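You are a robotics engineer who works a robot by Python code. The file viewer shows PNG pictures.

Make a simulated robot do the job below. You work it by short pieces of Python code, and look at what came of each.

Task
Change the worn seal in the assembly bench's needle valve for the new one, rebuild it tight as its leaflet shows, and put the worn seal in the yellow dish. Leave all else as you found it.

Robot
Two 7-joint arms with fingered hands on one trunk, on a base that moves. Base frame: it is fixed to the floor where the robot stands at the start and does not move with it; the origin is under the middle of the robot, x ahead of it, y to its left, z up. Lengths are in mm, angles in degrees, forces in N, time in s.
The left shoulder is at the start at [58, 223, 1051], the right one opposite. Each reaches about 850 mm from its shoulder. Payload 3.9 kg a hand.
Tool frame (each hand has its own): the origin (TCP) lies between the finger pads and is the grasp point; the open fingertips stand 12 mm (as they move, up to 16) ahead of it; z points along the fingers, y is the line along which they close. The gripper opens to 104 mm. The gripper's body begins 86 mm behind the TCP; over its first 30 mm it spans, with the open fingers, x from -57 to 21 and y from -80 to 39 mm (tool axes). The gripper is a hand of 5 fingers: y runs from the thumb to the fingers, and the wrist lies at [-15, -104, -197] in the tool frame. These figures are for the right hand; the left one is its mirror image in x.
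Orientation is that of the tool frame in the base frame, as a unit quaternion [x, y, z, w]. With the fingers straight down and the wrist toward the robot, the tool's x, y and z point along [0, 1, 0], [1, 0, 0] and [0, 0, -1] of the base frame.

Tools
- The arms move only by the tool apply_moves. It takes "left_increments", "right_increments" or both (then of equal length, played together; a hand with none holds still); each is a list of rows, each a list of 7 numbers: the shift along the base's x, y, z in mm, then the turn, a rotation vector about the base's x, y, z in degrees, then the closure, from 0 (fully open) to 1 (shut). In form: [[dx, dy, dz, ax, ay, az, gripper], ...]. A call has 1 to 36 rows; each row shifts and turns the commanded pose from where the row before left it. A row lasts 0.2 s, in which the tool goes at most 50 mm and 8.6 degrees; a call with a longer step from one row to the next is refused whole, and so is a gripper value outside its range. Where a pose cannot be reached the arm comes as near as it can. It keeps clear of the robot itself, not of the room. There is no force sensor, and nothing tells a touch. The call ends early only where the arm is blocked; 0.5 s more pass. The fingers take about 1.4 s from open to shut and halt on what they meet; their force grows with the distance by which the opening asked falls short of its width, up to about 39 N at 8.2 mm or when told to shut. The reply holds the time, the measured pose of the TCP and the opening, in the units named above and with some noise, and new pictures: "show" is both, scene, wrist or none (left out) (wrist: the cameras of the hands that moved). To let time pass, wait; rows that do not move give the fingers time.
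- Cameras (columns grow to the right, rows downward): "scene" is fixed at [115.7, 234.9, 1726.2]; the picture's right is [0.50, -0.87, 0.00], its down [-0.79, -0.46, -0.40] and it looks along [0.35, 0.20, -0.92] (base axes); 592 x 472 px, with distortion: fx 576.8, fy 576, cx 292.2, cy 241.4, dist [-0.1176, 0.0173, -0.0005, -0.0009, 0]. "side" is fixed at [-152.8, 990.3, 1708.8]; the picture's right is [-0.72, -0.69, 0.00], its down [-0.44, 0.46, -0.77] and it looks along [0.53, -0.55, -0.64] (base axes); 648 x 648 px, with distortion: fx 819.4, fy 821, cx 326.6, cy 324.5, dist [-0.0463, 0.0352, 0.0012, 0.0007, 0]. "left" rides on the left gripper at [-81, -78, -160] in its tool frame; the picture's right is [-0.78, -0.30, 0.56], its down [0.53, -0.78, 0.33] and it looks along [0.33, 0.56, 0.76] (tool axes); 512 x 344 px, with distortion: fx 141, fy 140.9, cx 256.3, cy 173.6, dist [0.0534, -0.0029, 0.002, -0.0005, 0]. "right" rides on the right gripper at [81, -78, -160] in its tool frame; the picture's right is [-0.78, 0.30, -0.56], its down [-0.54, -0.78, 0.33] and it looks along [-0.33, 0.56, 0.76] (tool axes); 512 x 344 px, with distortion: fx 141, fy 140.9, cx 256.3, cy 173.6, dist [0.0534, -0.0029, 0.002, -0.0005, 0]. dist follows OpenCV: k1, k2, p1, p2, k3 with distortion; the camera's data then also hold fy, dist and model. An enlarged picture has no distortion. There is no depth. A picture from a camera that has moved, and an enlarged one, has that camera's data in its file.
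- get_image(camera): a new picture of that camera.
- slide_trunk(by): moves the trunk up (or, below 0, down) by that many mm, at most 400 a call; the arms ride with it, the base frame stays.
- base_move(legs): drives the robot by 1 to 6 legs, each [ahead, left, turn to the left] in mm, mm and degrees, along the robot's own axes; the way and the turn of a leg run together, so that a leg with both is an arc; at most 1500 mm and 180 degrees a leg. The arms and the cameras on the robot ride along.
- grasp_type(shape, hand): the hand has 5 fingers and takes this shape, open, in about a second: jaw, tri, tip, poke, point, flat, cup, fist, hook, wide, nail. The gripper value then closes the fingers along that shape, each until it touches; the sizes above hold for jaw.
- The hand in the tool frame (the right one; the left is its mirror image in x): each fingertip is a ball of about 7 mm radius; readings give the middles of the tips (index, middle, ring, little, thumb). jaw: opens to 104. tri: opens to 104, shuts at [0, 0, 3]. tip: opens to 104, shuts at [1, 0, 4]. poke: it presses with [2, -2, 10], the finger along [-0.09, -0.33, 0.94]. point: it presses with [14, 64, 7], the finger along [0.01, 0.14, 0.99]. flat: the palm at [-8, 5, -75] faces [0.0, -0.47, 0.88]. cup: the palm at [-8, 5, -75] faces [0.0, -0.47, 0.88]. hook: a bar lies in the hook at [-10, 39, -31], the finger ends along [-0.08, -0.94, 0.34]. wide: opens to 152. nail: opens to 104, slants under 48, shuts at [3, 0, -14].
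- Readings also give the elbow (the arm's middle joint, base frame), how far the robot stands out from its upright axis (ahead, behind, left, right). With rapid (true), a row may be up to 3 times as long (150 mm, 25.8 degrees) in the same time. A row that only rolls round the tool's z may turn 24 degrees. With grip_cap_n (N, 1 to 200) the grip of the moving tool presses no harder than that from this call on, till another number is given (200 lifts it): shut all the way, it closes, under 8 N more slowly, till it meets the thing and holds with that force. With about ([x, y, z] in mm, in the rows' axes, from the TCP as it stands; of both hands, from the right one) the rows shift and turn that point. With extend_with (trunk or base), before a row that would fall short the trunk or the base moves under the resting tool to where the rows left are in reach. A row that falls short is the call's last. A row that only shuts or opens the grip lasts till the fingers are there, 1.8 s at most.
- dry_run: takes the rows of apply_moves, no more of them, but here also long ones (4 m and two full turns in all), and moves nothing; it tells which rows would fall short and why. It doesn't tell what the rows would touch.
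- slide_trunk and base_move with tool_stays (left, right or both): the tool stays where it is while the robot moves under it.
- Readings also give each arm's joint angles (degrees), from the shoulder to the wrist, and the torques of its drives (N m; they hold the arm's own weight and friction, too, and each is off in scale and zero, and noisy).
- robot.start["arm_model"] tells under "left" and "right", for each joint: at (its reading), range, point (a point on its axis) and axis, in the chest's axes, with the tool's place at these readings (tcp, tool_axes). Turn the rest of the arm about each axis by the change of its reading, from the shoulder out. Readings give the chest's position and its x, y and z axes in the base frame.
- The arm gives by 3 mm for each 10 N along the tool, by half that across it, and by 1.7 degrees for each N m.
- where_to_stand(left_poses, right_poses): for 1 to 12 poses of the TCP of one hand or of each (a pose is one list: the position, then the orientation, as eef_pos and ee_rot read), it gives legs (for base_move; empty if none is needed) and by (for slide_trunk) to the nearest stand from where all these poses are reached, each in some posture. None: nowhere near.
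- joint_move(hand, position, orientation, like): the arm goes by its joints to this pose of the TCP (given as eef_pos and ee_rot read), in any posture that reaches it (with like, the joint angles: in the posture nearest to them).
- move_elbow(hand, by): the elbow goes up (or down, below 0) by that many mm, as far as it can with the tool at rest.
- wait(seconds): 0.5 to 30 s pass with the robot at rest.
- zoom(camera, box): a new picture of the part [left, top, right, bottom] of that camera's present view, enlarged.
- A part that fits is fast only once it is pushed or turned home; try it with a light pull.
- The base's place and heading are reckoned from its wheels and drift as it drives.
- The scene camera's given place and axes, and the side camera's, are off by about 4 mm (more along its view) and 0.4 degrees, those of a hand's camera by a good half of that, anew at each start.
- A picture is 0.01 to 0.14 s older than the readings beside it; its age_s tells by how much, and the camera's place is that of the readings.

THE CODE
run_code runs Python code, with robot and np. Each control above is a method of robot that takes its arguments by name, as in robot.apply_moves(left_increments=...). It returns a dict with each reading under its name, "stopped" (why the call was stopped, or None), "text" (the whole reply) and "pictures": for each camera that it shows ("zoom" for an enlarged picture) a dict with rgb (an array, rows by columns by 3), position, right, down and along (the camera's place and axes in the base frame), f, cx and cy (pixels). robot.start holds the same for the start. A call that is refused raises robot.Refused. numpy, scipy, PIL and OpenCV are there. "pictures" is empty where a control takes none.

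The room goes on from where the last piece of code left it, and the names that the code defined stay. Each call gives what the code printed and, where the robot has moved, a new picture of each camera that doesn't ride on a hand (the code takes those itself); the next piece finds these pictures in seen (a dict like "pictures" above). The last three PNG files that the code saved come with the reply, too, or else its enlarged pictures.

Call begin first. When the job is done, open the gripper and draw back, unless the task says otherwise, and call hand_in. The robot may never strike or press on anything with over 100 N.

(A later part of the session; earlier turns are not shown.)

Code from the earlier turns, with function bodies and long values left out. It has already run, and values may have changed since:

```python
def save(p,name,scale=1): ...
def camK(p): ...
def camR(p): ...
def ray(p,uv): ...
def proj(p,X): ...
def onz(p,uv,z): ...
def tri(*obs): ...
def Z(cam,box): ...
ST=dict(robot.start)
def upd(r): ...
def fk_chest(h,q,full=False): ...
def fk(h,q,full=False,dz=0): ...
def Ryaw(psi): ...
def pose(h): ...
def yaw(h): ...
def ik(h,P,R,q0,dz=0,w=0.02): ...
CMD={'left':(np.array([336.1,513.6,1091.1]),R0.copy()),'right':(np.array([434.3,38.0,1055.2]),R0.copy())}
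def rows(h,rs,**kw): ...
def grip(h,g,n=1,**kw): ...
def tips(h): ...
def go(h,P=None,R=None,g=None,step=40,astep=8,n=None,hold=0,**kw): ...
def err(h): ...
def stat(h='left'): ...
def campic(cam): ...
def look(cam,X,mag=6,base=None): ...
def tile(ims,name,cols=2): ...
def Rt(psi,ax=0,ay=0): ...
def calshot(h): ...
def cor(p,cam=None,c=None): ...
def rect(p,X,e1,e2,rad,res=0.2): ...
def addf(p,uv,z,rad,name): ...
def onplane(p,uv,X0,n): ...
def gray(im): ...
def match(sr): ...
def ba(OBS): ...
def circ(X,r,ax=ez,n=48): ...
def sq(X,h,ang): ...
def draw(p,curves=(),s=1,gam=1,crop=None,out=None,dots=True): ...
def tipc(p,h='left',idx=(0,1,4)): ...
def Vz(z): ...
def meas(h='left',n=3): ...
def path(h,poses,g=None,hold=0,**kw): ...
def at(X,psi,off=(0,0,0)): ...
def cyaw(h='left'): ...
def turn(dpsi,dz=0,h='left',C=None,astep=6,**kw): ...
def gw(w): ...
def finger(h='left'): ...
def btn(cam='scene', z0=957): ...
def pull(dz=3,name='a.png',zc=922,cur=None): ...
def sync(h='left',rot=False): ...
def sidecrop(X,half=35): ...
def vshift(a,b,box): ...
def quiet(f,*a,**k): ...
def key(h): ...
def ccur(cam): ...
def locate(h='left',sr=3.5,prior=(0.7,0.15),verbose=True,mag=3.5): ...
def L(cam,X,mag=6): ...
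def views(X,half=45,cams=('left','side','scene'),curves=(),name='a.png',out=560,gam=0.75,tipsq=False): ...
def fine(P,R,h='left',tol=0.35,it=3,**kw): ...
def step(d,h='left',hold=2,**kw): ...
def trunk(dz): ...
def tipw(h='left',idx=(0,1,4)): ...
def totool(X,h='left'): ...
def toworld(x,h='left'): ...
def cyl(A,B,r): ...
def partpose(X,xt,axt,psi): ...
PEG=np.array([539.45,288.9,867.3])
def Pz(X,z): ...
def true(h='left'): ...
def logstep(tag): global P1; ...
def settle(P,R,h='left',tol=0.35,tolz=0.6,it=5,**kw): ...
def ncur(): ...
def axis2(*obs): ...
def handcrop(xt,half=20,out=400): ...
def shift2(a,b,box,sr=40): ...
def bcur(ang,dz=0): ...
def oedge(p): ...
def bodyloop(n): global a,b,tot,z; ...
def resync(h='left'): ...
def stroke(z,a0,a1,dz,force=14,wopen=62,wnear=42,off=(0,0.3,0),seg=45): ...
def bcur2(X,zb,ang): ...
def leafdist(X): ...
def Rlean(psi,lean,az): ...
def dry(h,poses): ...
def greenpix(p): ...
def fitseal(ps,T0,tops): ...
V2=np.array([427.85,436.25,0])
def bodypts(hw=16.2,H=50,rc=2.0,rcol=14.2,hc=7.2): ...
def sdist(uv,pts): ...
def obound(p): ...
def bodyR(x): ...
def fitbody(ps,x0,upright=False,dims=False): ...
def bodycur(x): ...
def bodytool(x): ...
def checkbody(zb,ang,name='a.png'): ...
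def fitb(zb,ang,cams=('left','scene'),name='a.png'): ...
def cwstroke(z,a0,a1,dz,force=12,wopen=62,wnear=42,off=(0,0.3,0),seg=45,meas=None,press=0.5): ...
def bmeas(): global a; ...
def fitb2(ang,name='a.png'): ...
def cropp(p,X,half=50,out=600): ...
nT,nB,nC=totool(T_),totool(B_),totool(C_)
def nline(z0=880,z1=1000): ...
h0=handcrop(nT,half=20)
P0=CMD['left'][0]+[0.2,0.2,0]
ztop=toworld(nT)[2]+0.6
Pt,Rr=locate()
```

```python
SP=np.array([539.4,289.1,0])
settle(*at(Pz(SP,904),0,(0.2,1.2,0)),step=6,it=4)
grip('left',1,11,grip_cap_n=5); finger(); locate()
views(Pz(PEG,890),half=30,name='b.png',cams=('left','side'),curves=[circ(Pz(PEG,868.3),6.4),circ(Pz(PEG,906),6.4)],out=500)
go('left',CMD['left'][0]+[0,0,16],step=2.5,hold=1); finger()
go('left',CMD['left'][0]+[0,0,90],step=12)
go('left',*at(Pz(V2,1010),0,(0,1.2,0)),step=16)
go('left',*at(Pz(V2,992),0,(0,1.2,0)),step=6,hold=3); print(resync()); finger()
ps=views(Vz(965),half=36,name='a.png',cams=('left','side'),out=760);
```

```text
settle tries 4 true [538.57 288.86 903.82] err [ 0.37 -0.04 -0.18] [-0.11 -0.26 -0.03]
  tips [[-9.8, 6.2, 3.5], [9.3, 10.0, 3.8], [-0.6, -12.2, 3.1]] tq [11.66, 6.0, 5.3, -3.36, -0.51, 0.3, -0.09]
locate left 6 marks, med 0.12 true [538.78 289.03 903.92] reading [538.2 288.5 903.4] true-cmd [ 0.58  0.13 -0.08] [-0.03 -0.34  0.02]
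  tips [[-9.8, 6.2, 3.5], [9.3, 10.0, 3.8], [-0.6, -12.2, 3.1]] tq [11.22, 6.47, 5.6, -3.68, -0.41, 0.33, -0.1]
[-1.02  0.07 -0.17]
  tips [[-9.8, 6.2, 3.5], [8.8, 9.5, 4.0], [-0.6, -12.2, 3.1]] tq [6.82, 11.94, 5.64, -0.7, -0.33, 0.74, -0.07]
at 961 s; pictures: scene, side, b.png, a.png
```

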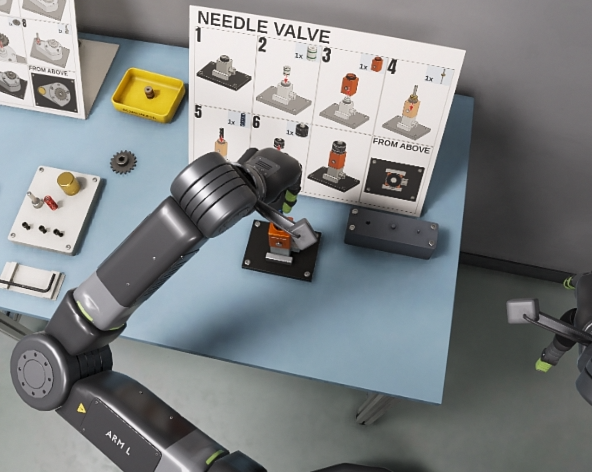

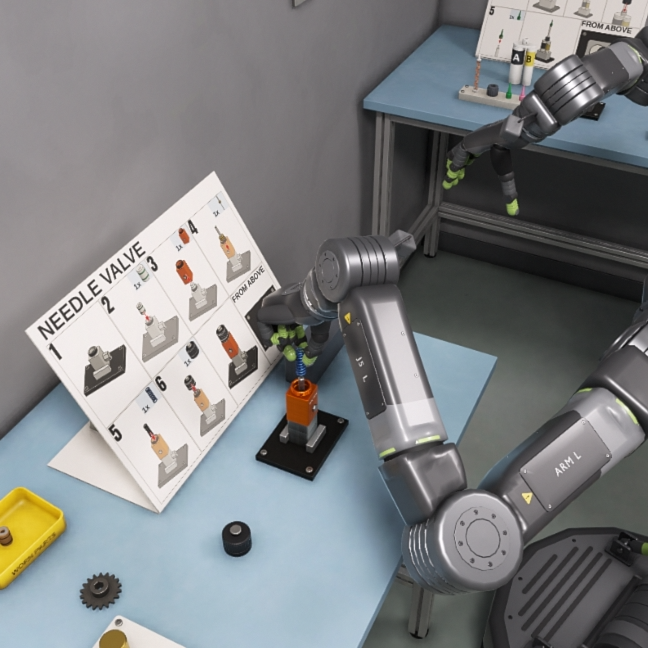

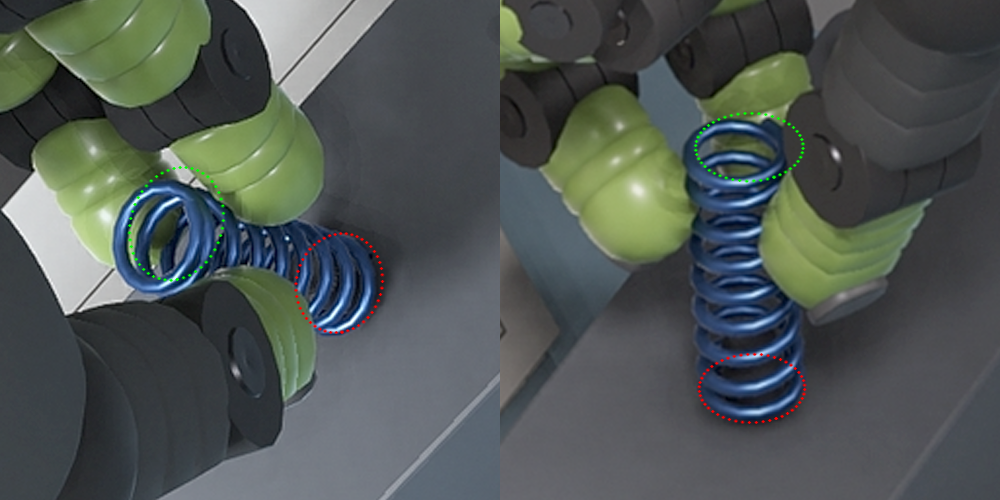

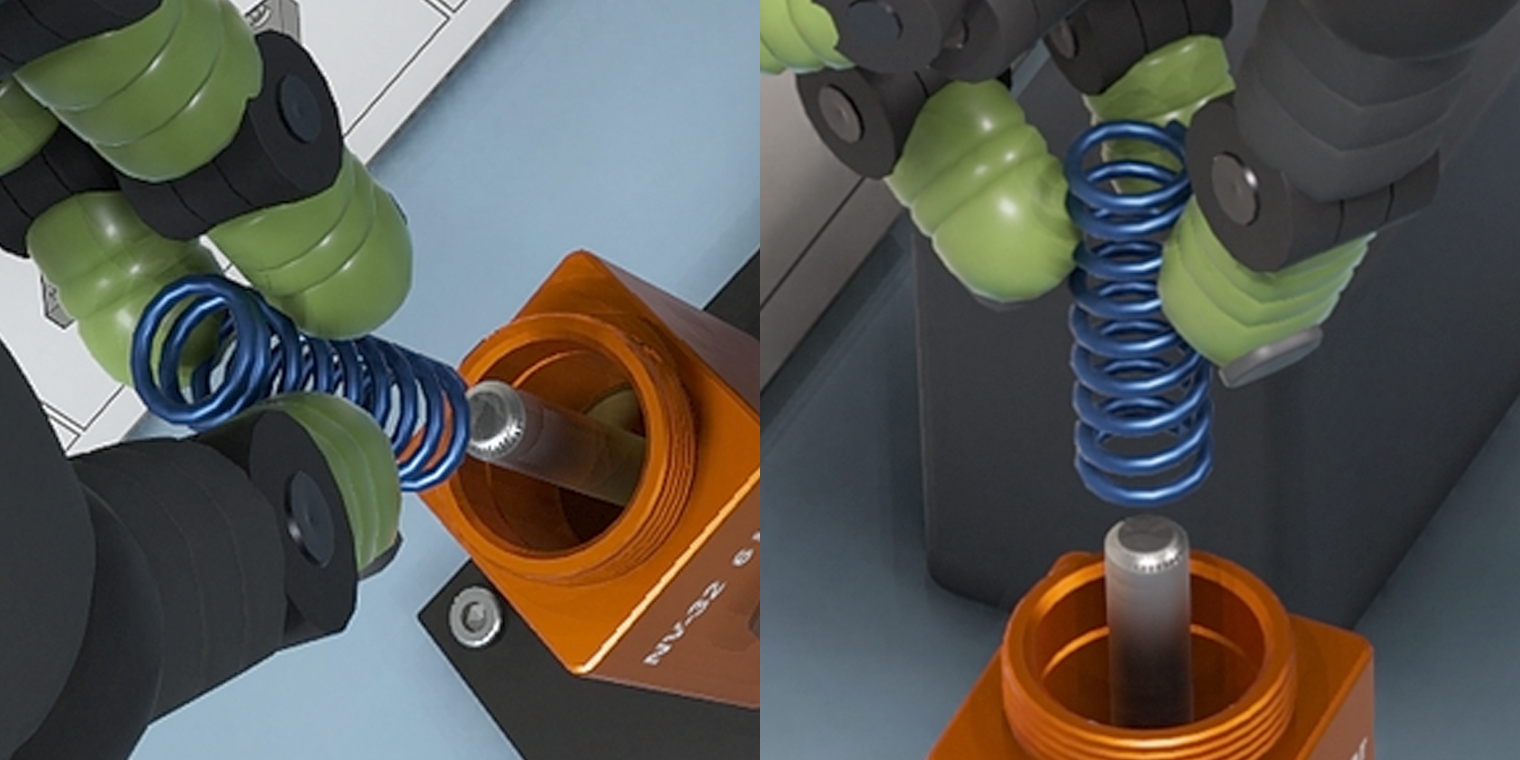

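```python
T_,e1=tri((ps[0],(195,350)),(ps[1],(371,168))); B_,e2=tri((ps[0],(416,424)),(ps[1],(385,459))); NT,e3=tri((ps[0],(489,413)),(ps[1],(387,531)))
print(T_,e1,B_,e2,np.linalg.norm(T_-B_),NT,e3); sT,sB=totool(T_),totool(B_); print(sT,sB)
tile([draw(p,cyl(T_,B_,6.4)+[circ(NT,3)]) for p in ps],'b.png')
settle(*partpose(Pz(NT,948.5),sB,sB-sT,0),step=3,it=4,tol=0.3); finger()
ps=views(Vz(958),half=32,name='a.png',cams=('left','side'),out=760,curves=[circ(Pz(NT,948.5),6.4),circ(Pz(NT,948.5+37),6.4)]);
```

```text
[425.97 438.36 994.24] [0.2, 0.2] [425.71 437.98 957.2 ] [0.1, 0.1] 37.048449686400375 [428.18 435.6  944.47] [0.2, 0.2]
[ 2.05  0.35 -2.4 ] [ 1.52  0.02 34.64]
settle tries 4 true [427.83 434.27 983.35] err [-0.02  0.68  0.24] [ 0.19 -0.1  -0.  ]
  tips [[-9.8, 6.2, 3.5], [8.6, 10.2, 4.7], [-0.1, -11.0, 3.6]] tq [6.79, 12.13, 5.79, -0.2, -0.36, 0.68, -0.06]
at 967 s; pictures: scene, side, b.png, a.png
```

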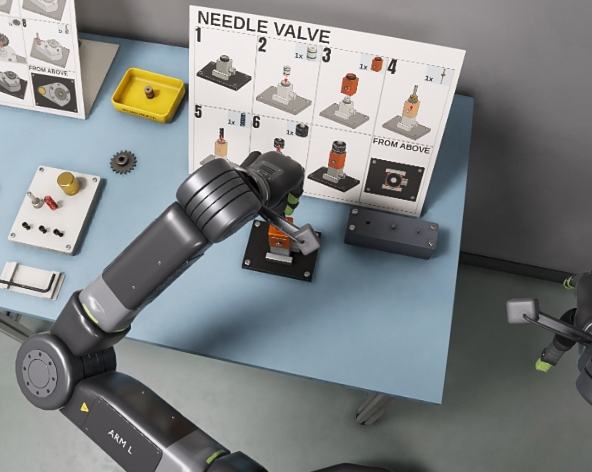

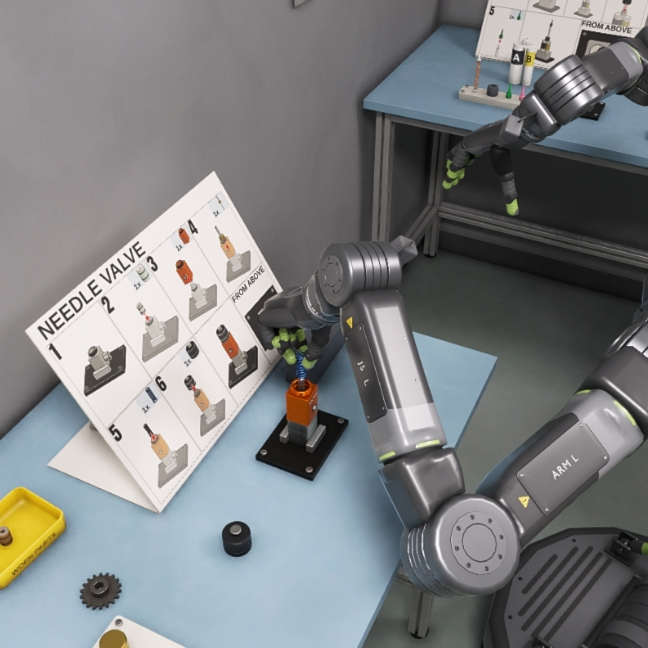

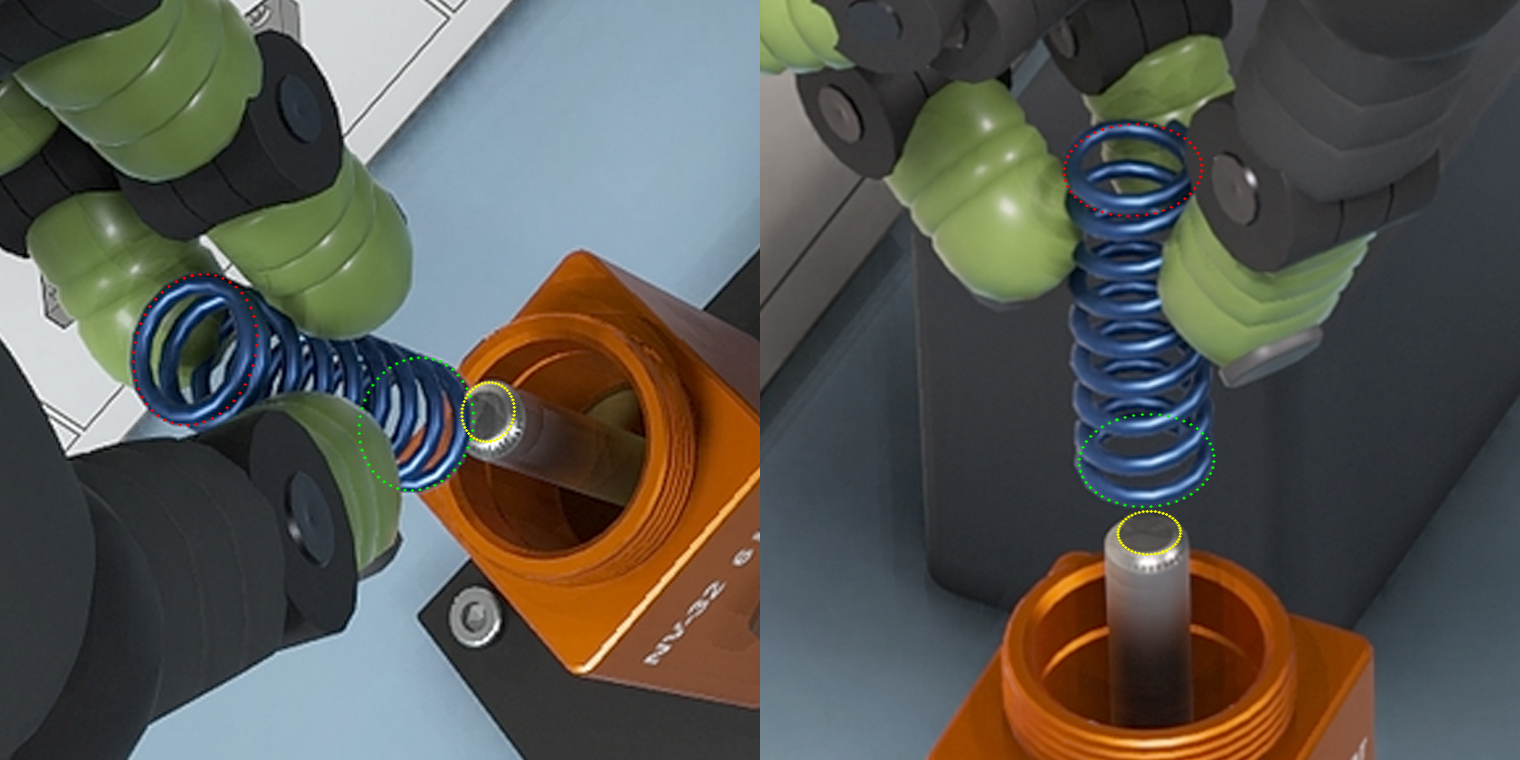

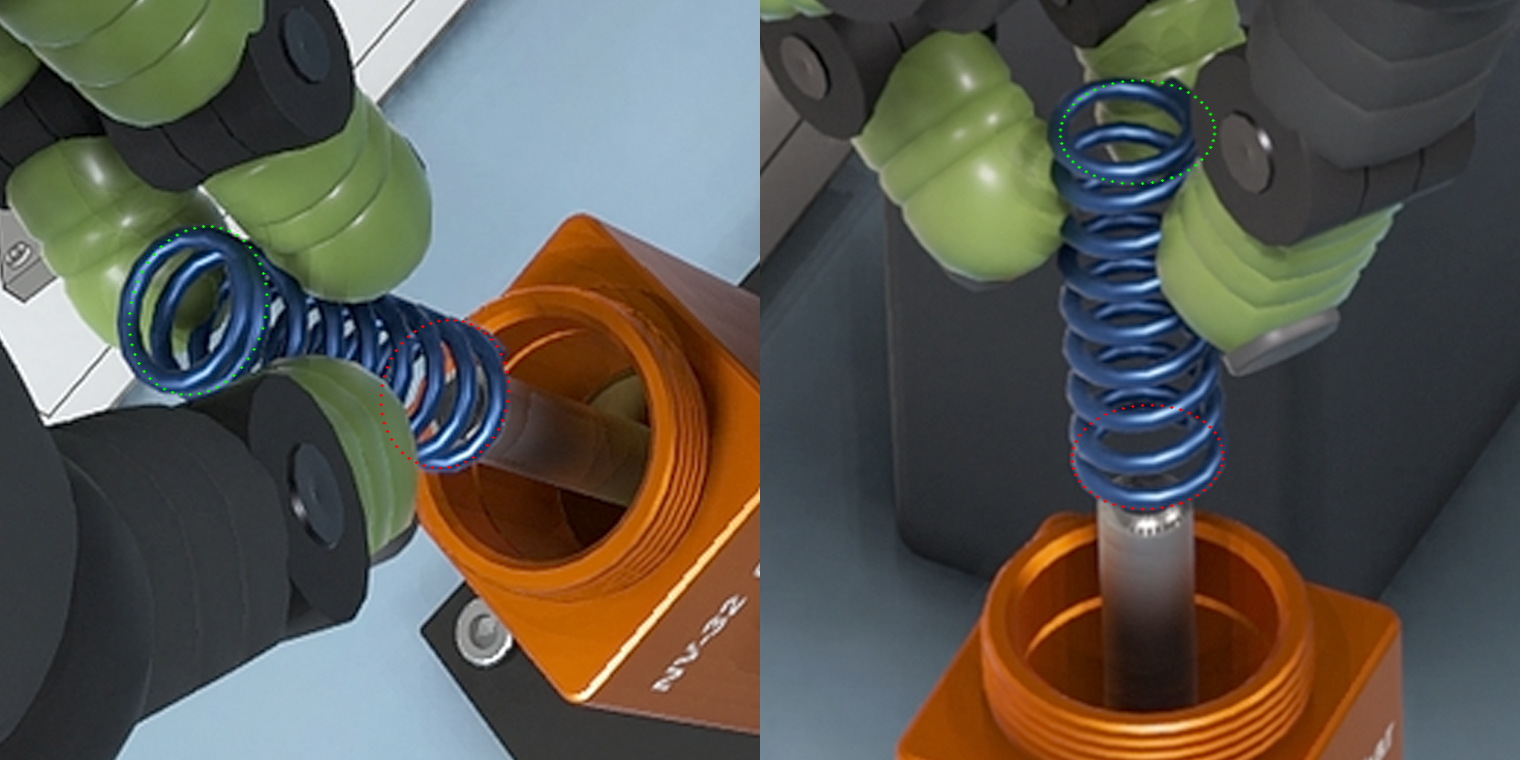

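```python
h0=handcrop(sT,half=20); P0=CMD['left'][0].copy()
for d,f in ((4,0),(8,0.1),(13,0.3),(19,0.6),(25,0.8),(31,1),(36,1)):
    go('left',P0+[-0.5*f,-0.3*f,-d],step=2,hold=2); h1=handcrop(sT,half=20); s=shift2(h0,h1,(130,130,270,260)); print(d,s,ST['left_joint torques'][:4],tips('left')[[0,1,4]].tolist())
    if np.hypot(s[0],s[1])>1.5: break
locate()
ps=views(Vz(940),half=28,name='a.png',cams=('left','side'),out=620,curves=[circ(Vz(945.5),6.4)]);
```

```text
4 (0.0, -0.1, 0.95) [6.15, 11.06, 5.9, -0.43] [[-9.8, 6.2, 3.5], [8.6, 10.2, 4.7], [-0.1, -11.0, 3.6]]
8 (0.1, -0.1, 0.91) [7.3, 11.98, 5.61, -0.12] [[-9.8, 6.2, 3.5], [9.1, 9.6, 5.0], [-0.1, -11.0, 3.6]]
13 (0.4, 0.1, 0.93) [6.66, 12.18, 5.55, 0.14] [[-9.8, 6.2, 3.5], [7.7, 10.7, 4.4], [-0.1, -11.0, 3.6]]
19 (0.4, 0.1, 0.95) [6.73, 11.45, 5.64, 0.21] [[-9.8, 6.2, 3.5], [7.7, 10.7, 4.4], [-0.1, -11.0, 3.6]]
25 (0.2, 0.3, 0.92) [6.86, 11.62, 5.41, 0.43] [[-9.8, 6.2, 3.5], [9.7, 10.0, 3.5], [-1.8, -10.6, 3.5]]
31 (0.2, 0.3, 0.92) [6.68, 11.57, 5.58, 0.55] [[-9.8, 6.2, 3.5], [9.7, 10.0, 3.5], [-1.8, -10.6, 3.5]]
36 (0.0, 0.6, 0.9) [6.94, 11.86, 5.64, 0.54] [[-9.8, 6.2, 3.5], [9.7, 10.0, 3.5], [0.9, -11.9, 3.1]]
locate left 26 marks, med 0.09 true [428.12 433.54 946.67] reading [427.5 432.8 947.1] true-cmd [ 0.77  0.25 -0.45] [ 0.21 -0.11 -0.02]
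at 976 s; pictures: scene, side, a.png
```

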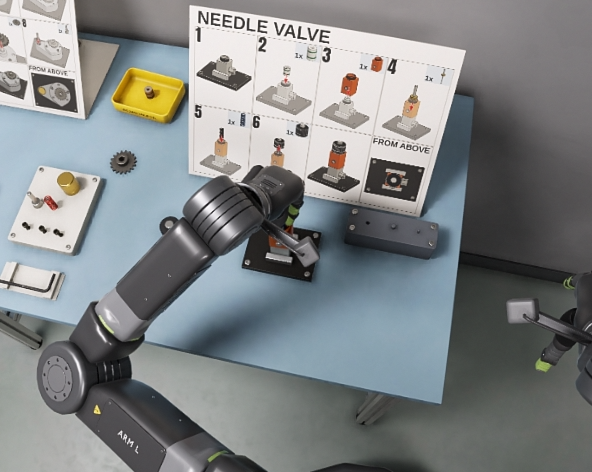

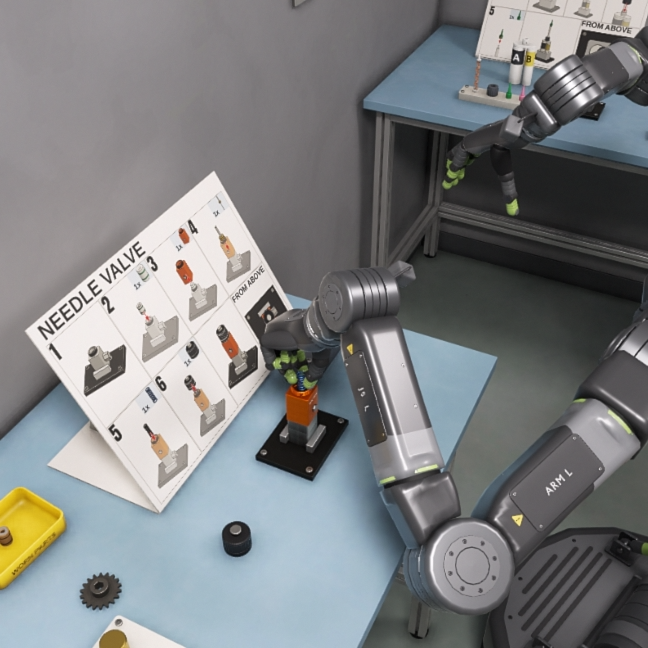

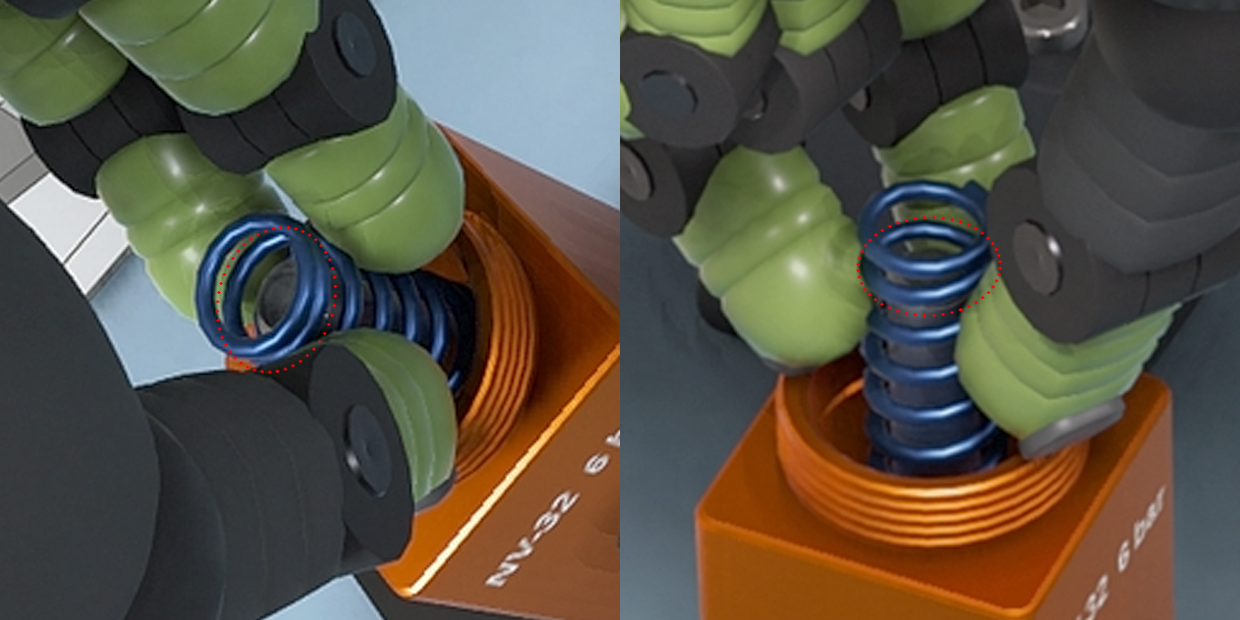

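```python
grip('left',gw(26),4); go('left',CMD['left'][0]+[0,0,28],step=5,hold=2); locate()
ps=views(Vz(935),half=24,name='a.png',cams=('left','side'),out=560,curves=[circ(Vz(945.5),6.4),circ(Vz(944),3)])
go('left',Vz(1000),10,step=15); go('left',[385,570,950],18,g=gw(58),step=20,hold=2); print(resync())
CAPP=np.array([363.5,619,0.])
ps=views(Pz(CAPP,835),half=30,name='b.png',out=600);
```

```text
locate left 26 marks, med 0.08 true [428.8  433.98 974.67] reading [428.3 433.8 975.2] true-cmd [ 1.45  0.7  -0.45] [ 0.21 -0.15 -0.01]
[0.18 0.42 0.73]
at 983 s; pictures: scene, side, a.png, b.png
```

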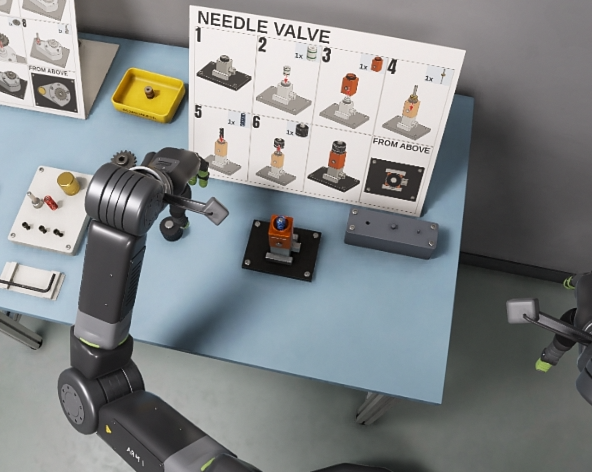

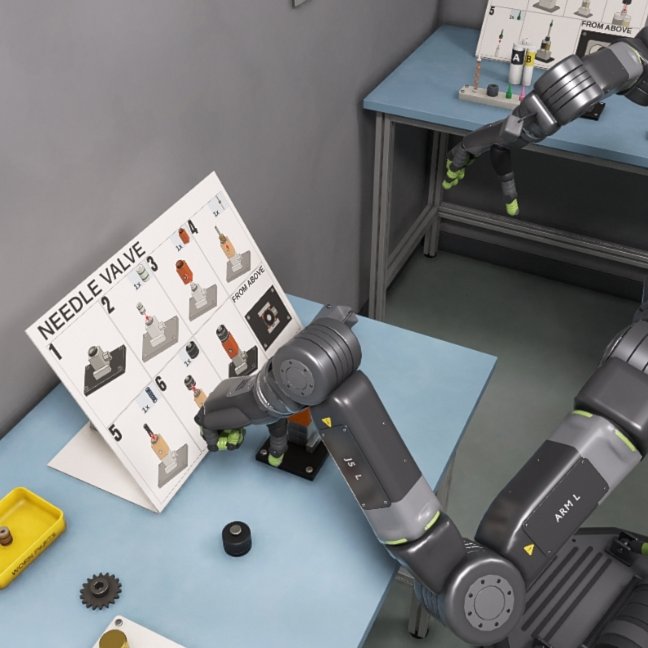

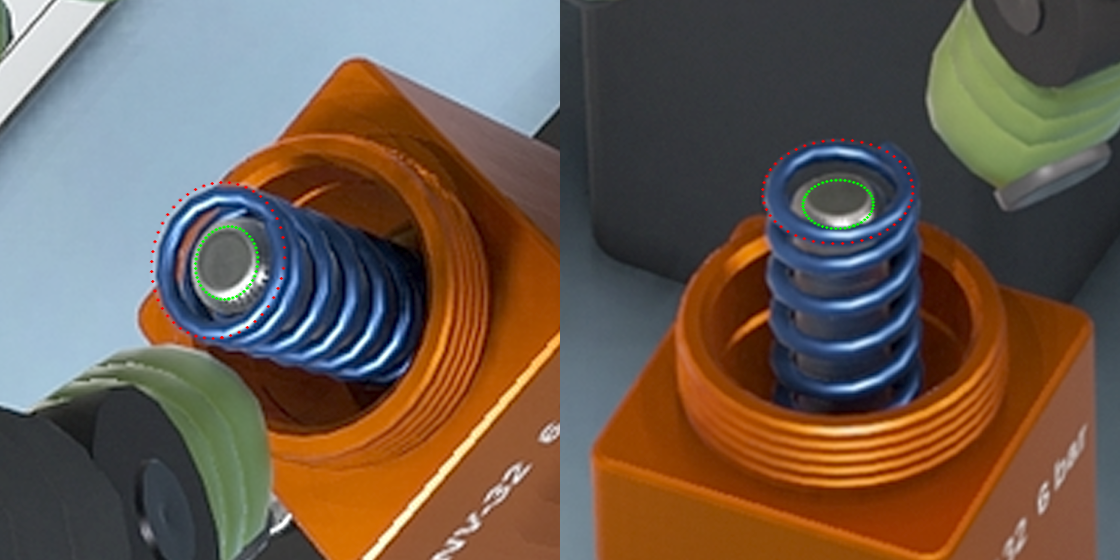

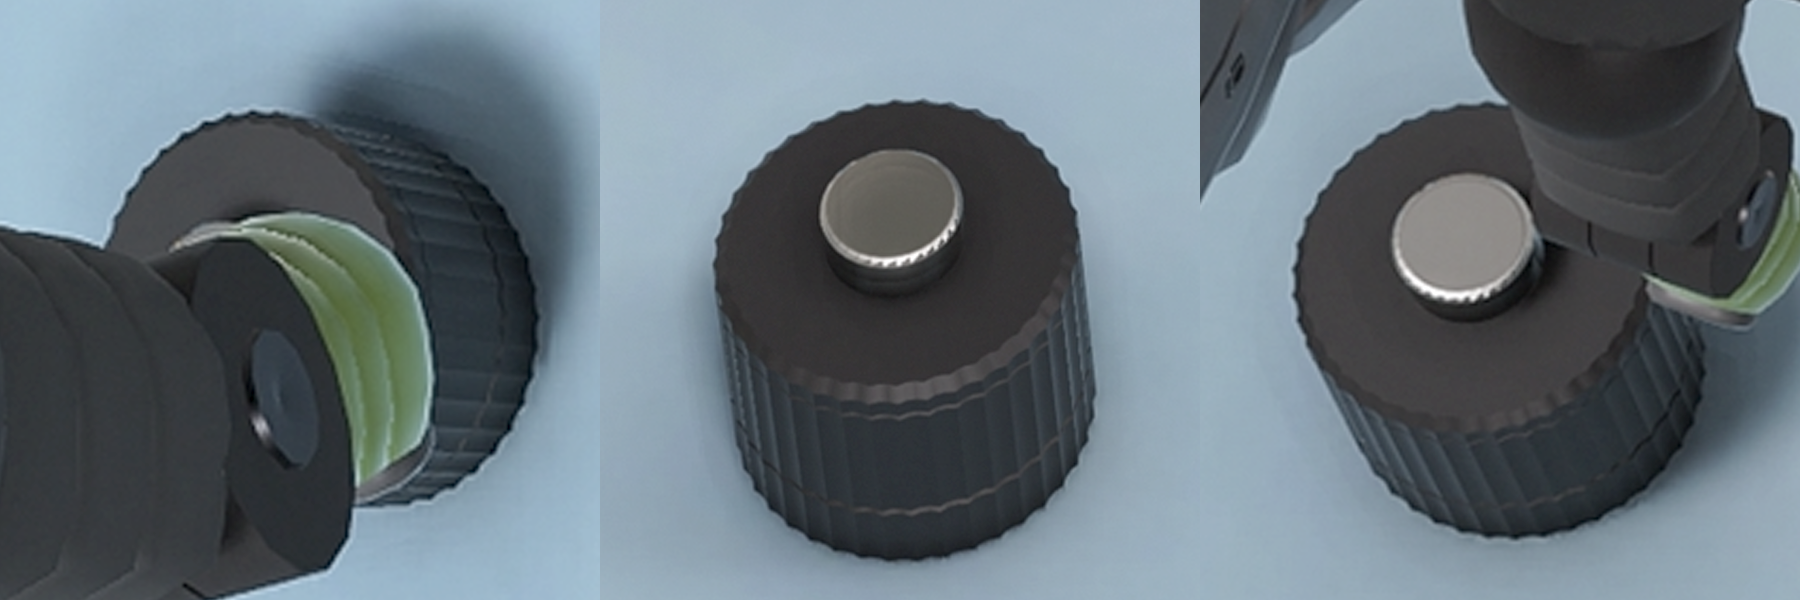

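```python
BT,e=tri((ps[1],(291,205)),(ps[2],(264,233))); print(BT,e,ST['left_elbow'])
r=upd(robot.move_elbow(hand='left',by=120.)); print(r['stopped'],ST['left_elbow'],ST['left_joint angles'])
CAPP=Pz(BT,0)
go('left',*at(Pz(CAPP,890),30,(0,0.3,0)),step=15,hold=1); print(ST['left_elbow'])
settle(*at(Pz(CAPP,838),30,(0,0.3,0)),step=8,it=3,tol=0.6)
grip('left',gw(43),2); grip('left',1,8,grip_cap_n=7); finger(); grip('left',1,3,grip_cap_n=12); finger()
go('left',CMD['left'][0]+[0,0,15],step=4); go('left',Pz(CMD['left'][0],1000),step=20)
go('left',*at(Vz(1000),40,(0,0.3,0)),step=20)
go('left',*at(Vz(978),40,(0,0.3,0)),step=6,hold=3); print(resync()); finger()
ps=views(Vz(962),half=40,name='a.png',cams=('left','side'),out=800);
```

```text
[363.03 619.14 851.33] [0.1, 0.1] [78.1, 524.1, 921.6]
None [-2.2, 544.9, 1035.8] [-60.2, 76.0, 91.2, 107.0, 78.7, -76.9, 19.9]
[-21.1, 536.7, 1000.0]
settle tries 1 true [362.53 618.66 838.16] err [-0.24 -0.33  0.16] [ 0.04  0.12 -0.3 ]
  tips [[-8.5, 20.9, 4.1], [9.3, 20.3, 4.8], [-0.7, -23.1, 2.9]] tq [2.2, 7.93, 6.69, 1.26, -0.31, 0.6, -0.09]
  tips [[-8.5, 20.9, 4.1], [8.9, 20.2, 3.9], [-0.7, -23.1, 2.9]] tq [2.22, 7.42, 6.67, 1.33, -0.44, 0.8, -0.05]
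[ 0.21 -0.66  0.78]
  tips [[-8.9, 19.9, 3.7], [8.9, 20.2, 3.9], [-0.7, -23.1, 2.9]] tq [7.38, 7.92, 6.03, -1.63, -0.87, 0.25, -0.05]
at 1001 s; pictures: scene, side, a.png
```

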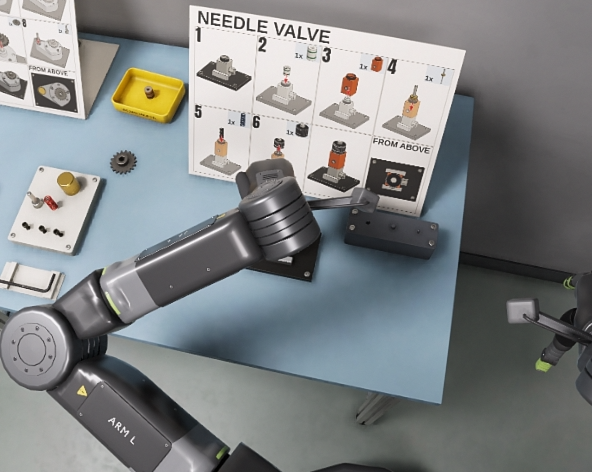

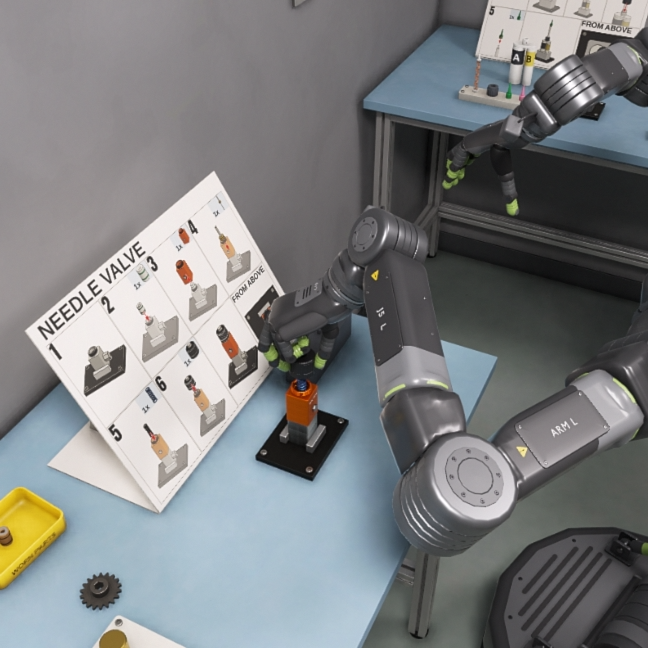

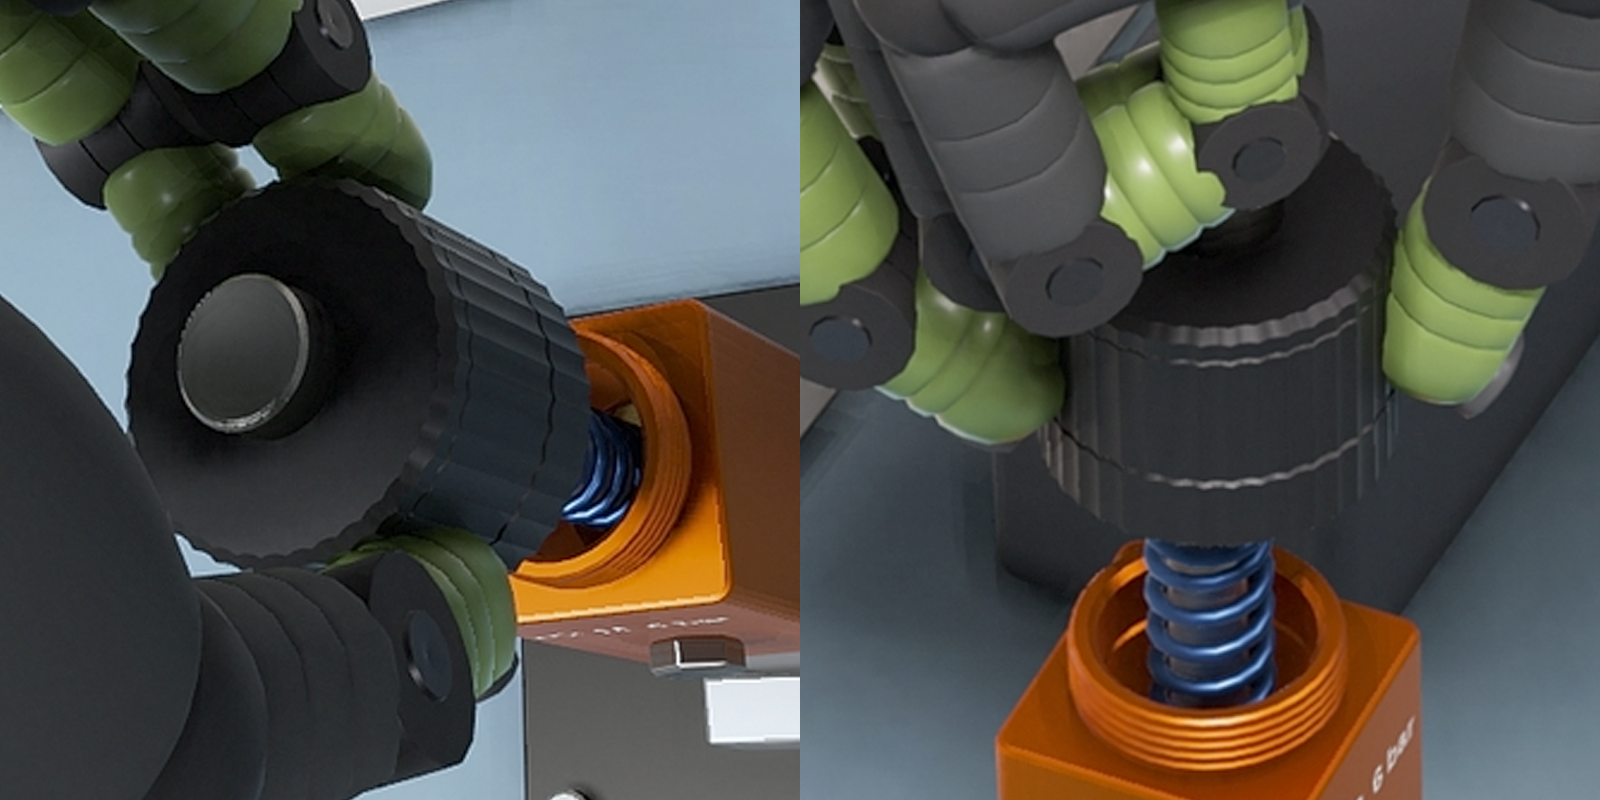

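```python
locate()
ps=views(Vz(962),half=40,cams=('left','side','scene'),out=800,name='a.png',curves=[])
for i,p in enumerate(ps):
    tile([p],'v%d.png'%i,1)
stat(); finger()
```

```text
locate left 24 marks, med 0.08 true [427.93 435.49 978.78] reading [427.7 434.2 978.1] true-cmd [-0. -0. -0.] [ 0.19  0.11 -0.11]
left P [427.7 434.2 978.1] yaw 39.9 err [-0.23 -1.29 -0.68] [ 0.26  0.01 -0.05] w 25.5 q [-37.  96.  70. 122.  70. -98.  72.]
  tips [[-8.9, 19.9, 3.7], [8.9, 20.2, 3.9], [-0.7, -23.1, 2.9]] tq [7.38, 7.92, 6.03, -1.63, -0.87, 0.25, -0.05]
at 1001 s; pictures: v0.png, v1.png, v2.png
```

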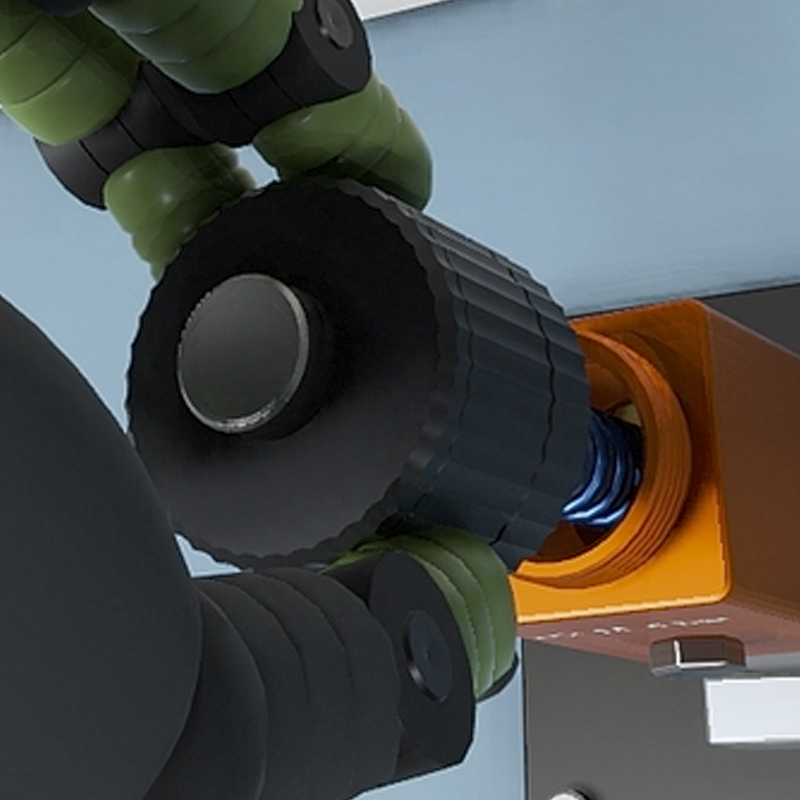

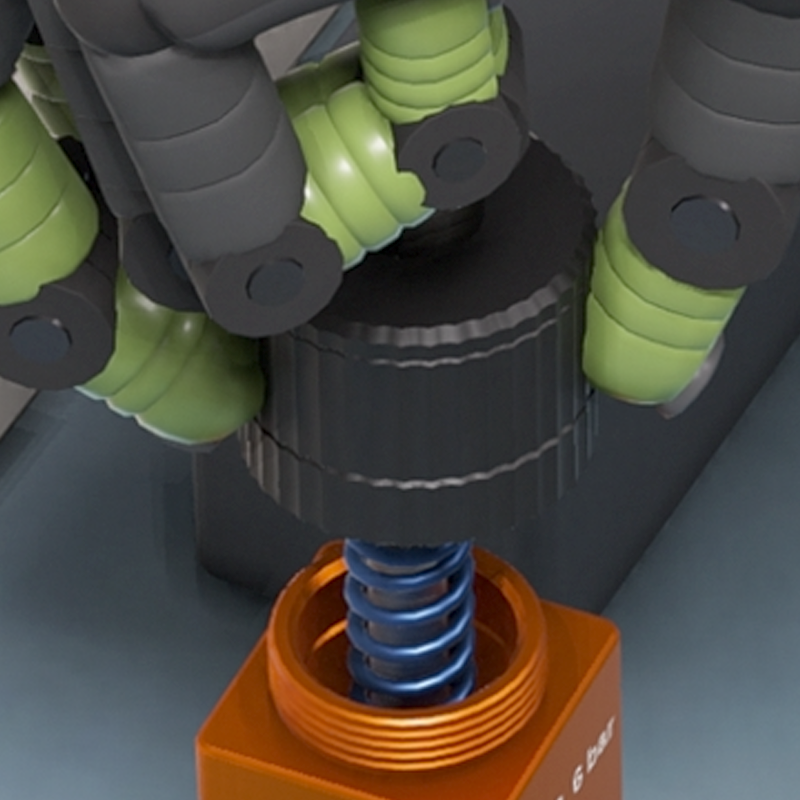

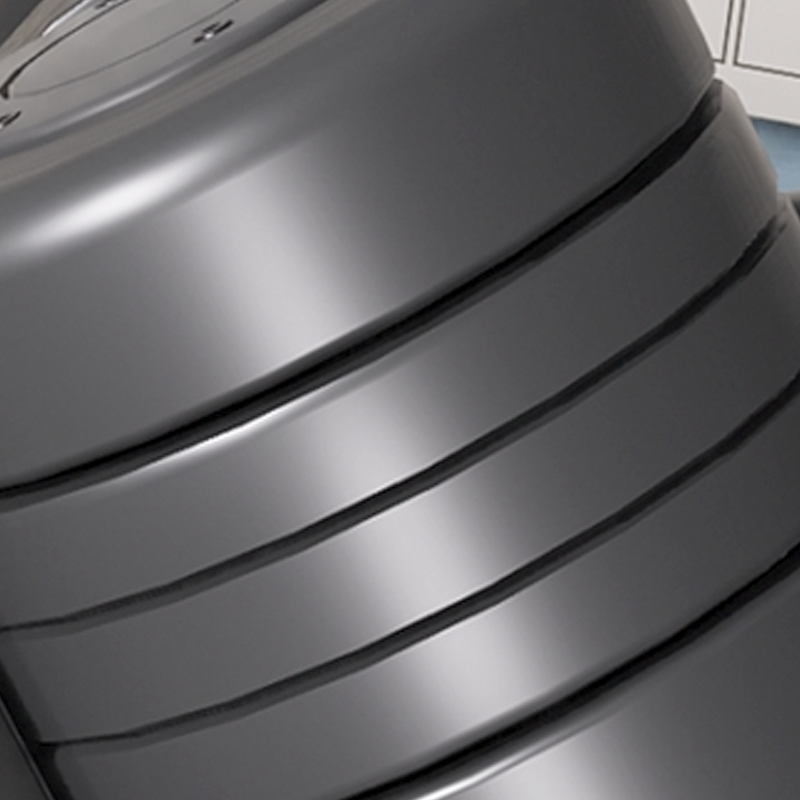

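```python
from scipy.optimize import least_squares
pts=[(0,'btn',[(243,274),(300,300),(309,345),(290,398),(232,433),(190,410),(178,365),(200,305)]),
(0,'ring',[(520,268),(541,310),(552,370),(548,425),(525,485),(495,530)]),
(0,'bot',[(570,322),(585,375),(590,425),(578,480),(555,525),(525,560)]),
(0,'ring2',[(432,228),(458,290),(469,360),(460,425),(430,490)]),
(1,'ring',[(245,420),(280,455),(330,477),(400,486),(470,480),(530,457),(575,425)]),
(1,'ring2',[(300,340),(350,358),(410,364),(470,357),(530,332),(570,300)]),
(1,'bot',[(245,460),(280,505),(330,533),(400,545),(470,540),(540,505),(590,450)])]
def capmodel(x):
    B=x[:3]; a=np.array([np.tan(np.radians(x[3])),np.tan(np.radians(x[4])),1]); a/=np.linalg.norm(a)
    return {'bot':circ(B,x[7],a,400),'ring':circ(B+a*x[5],x[7],a,400),'ring2':circ(B+a*x[6],x[7],a,400),'btn':circ(B+a*34.1,x[8],a,400)},a
def fcap(x):
    m,a=capmodel(x); out=[]
    for i,k,uv in pts:
        c=proj(ps[i],m[k]); A=c[:-1];D=c[1:]-c[:-1]
        for q in np.array(uv,float):
            t=np.clip(((q-A)*D).sum(1)/(D*D).sum(1),0,1); d=np.linalg.norm(A+t[:,None]*D-q,axis=1); out.append(d.min())
    return np.array(out)
s=least_squares(fcap,np.array([428,436,958,0,0,8,24,17.5,6.5]),loss='soft_l1',f_scale=2,diff_step=1e-5)
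xc=s.x; print(xc.round(2), np.round(fcap(xc),1))
m,a=capmodel(xc)
tile([draw(p,list(m.values())+[circ(Vz(929),14)],dots=False) for p in ps[:2]],'a.png',2)
Pt,Rt=true()
print('bottom in tool',Rt.T@(xc[:3]-Pt),'axis in tool',Rt.T@(-a))
```

```text
[427.39 434.99 957.6    0.04  -1.33   8.02  24.3   17.6    7.07] [2.4 0.7 0.4 0.3 2.6 1.4 1.6 4.7 8.9 4.  0.9 3.1 6.2 5.2 0.8 3.4 0.2 0.4 1.1 2.4 4.7 2.9 1.6 0.7 2.7 7.4 6.3 3.1 1.2 1.  0.7 4.6 1.7 1.1 0.1 0.6 2.3 0.9 0.5
 0.9 0.3 2.1 1.  5.1 2.8]
bottom in tool [-0.12 -0.75 21.18] axis in tool [0.01 0.01 1.  ]
at 1001 s; pictures: a.png
```

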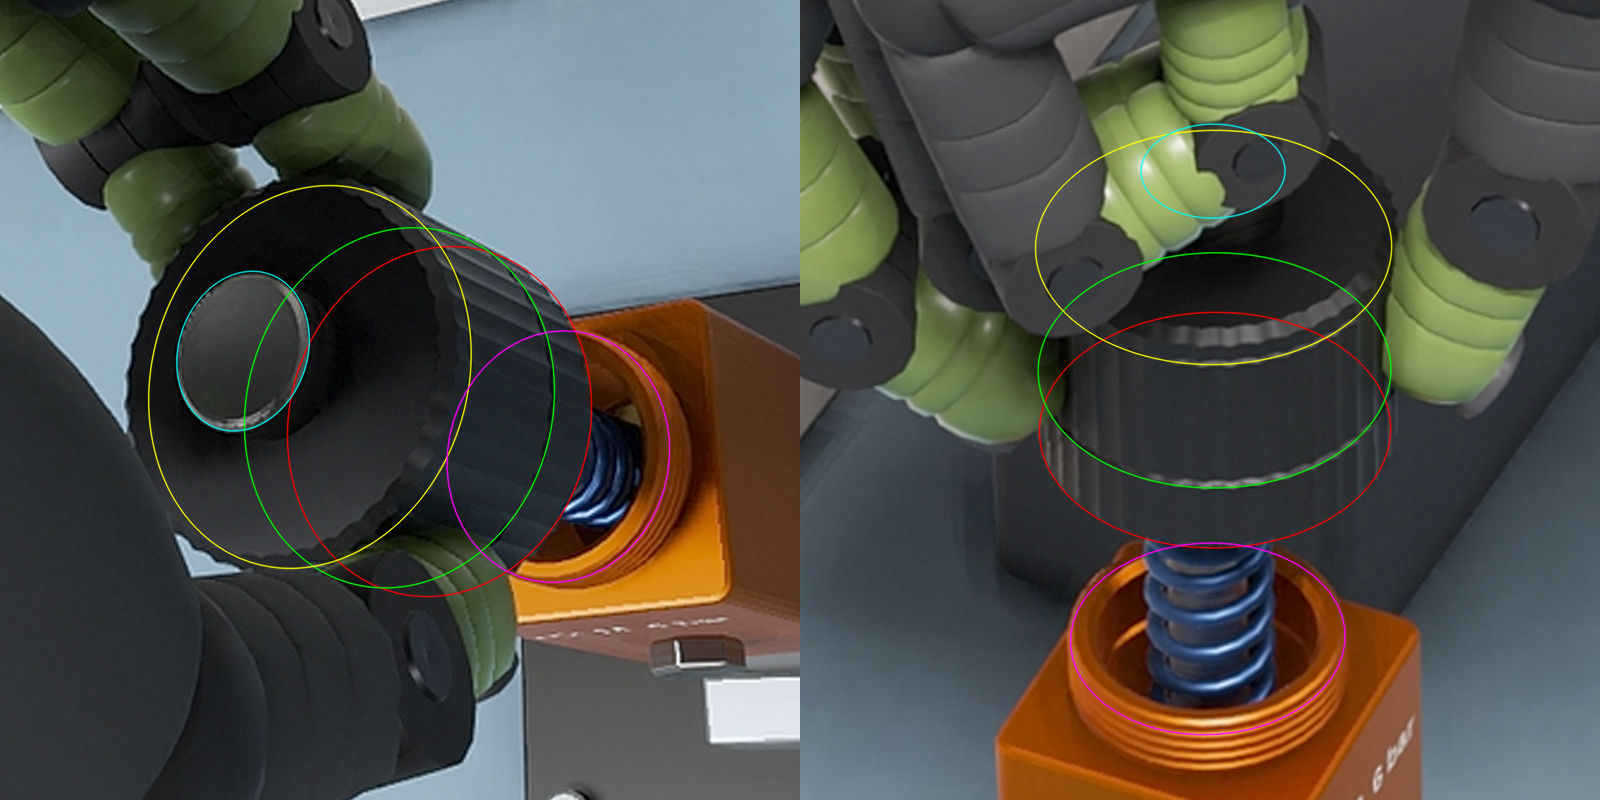

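```python
xt=Rt.T@(xc[:3]-Pt); axt=Rt.T@(-a)
print(axt)
axt2=np.array([axt[0]*0.7,axt[1]*0.7,1])
P,R=partpose(Vz(950),xt,axt2,40); settle(P,R,step=8)
P,R=partpose(Vz(933),xt,axt2,40); go('left',P,R,step=4,hold=2)
locate(); stat(); finger()
ps=views(Vz(940),half=40,cams=('left','side'),out=800,curves=[circ(Vz(933),17.6),circ(Vz(941),17.6),circ(Vz(967.1),7)])
```

```text
[0.01 0.01 1.  ]
settle tries 2 true [428.61 437.5  970.64] err [ 0.14  0.28 -0.52] [ 0.52 -0.2  -0.12]
locate left 26 marks, med 0.06 true [429.12 437.53 953.53] reading [429.3 437.6 953.5] true-cmd [ 0.66  0.31 -0.63] [ 0.49 -0.2  -0.1 ]
left P [429.3 437.6 953.5] yaw 39.9 err [ 0.83  0.38 -0.67] [ 0.44 -0.26 -0.05] w 25.3 q [-39.  95.  68. 123.  67. -94.  73.]
  tips [[-8.9, 19.9, 3.7], [8.9, 20.2, 3.9], [-0.7, -23.1, 2.9]] tq [7.05, 7.5, 6.31, -1.19, -0.82, 0.21, -0.08]
at 1005 s; pictures: scene, side, a.png
```

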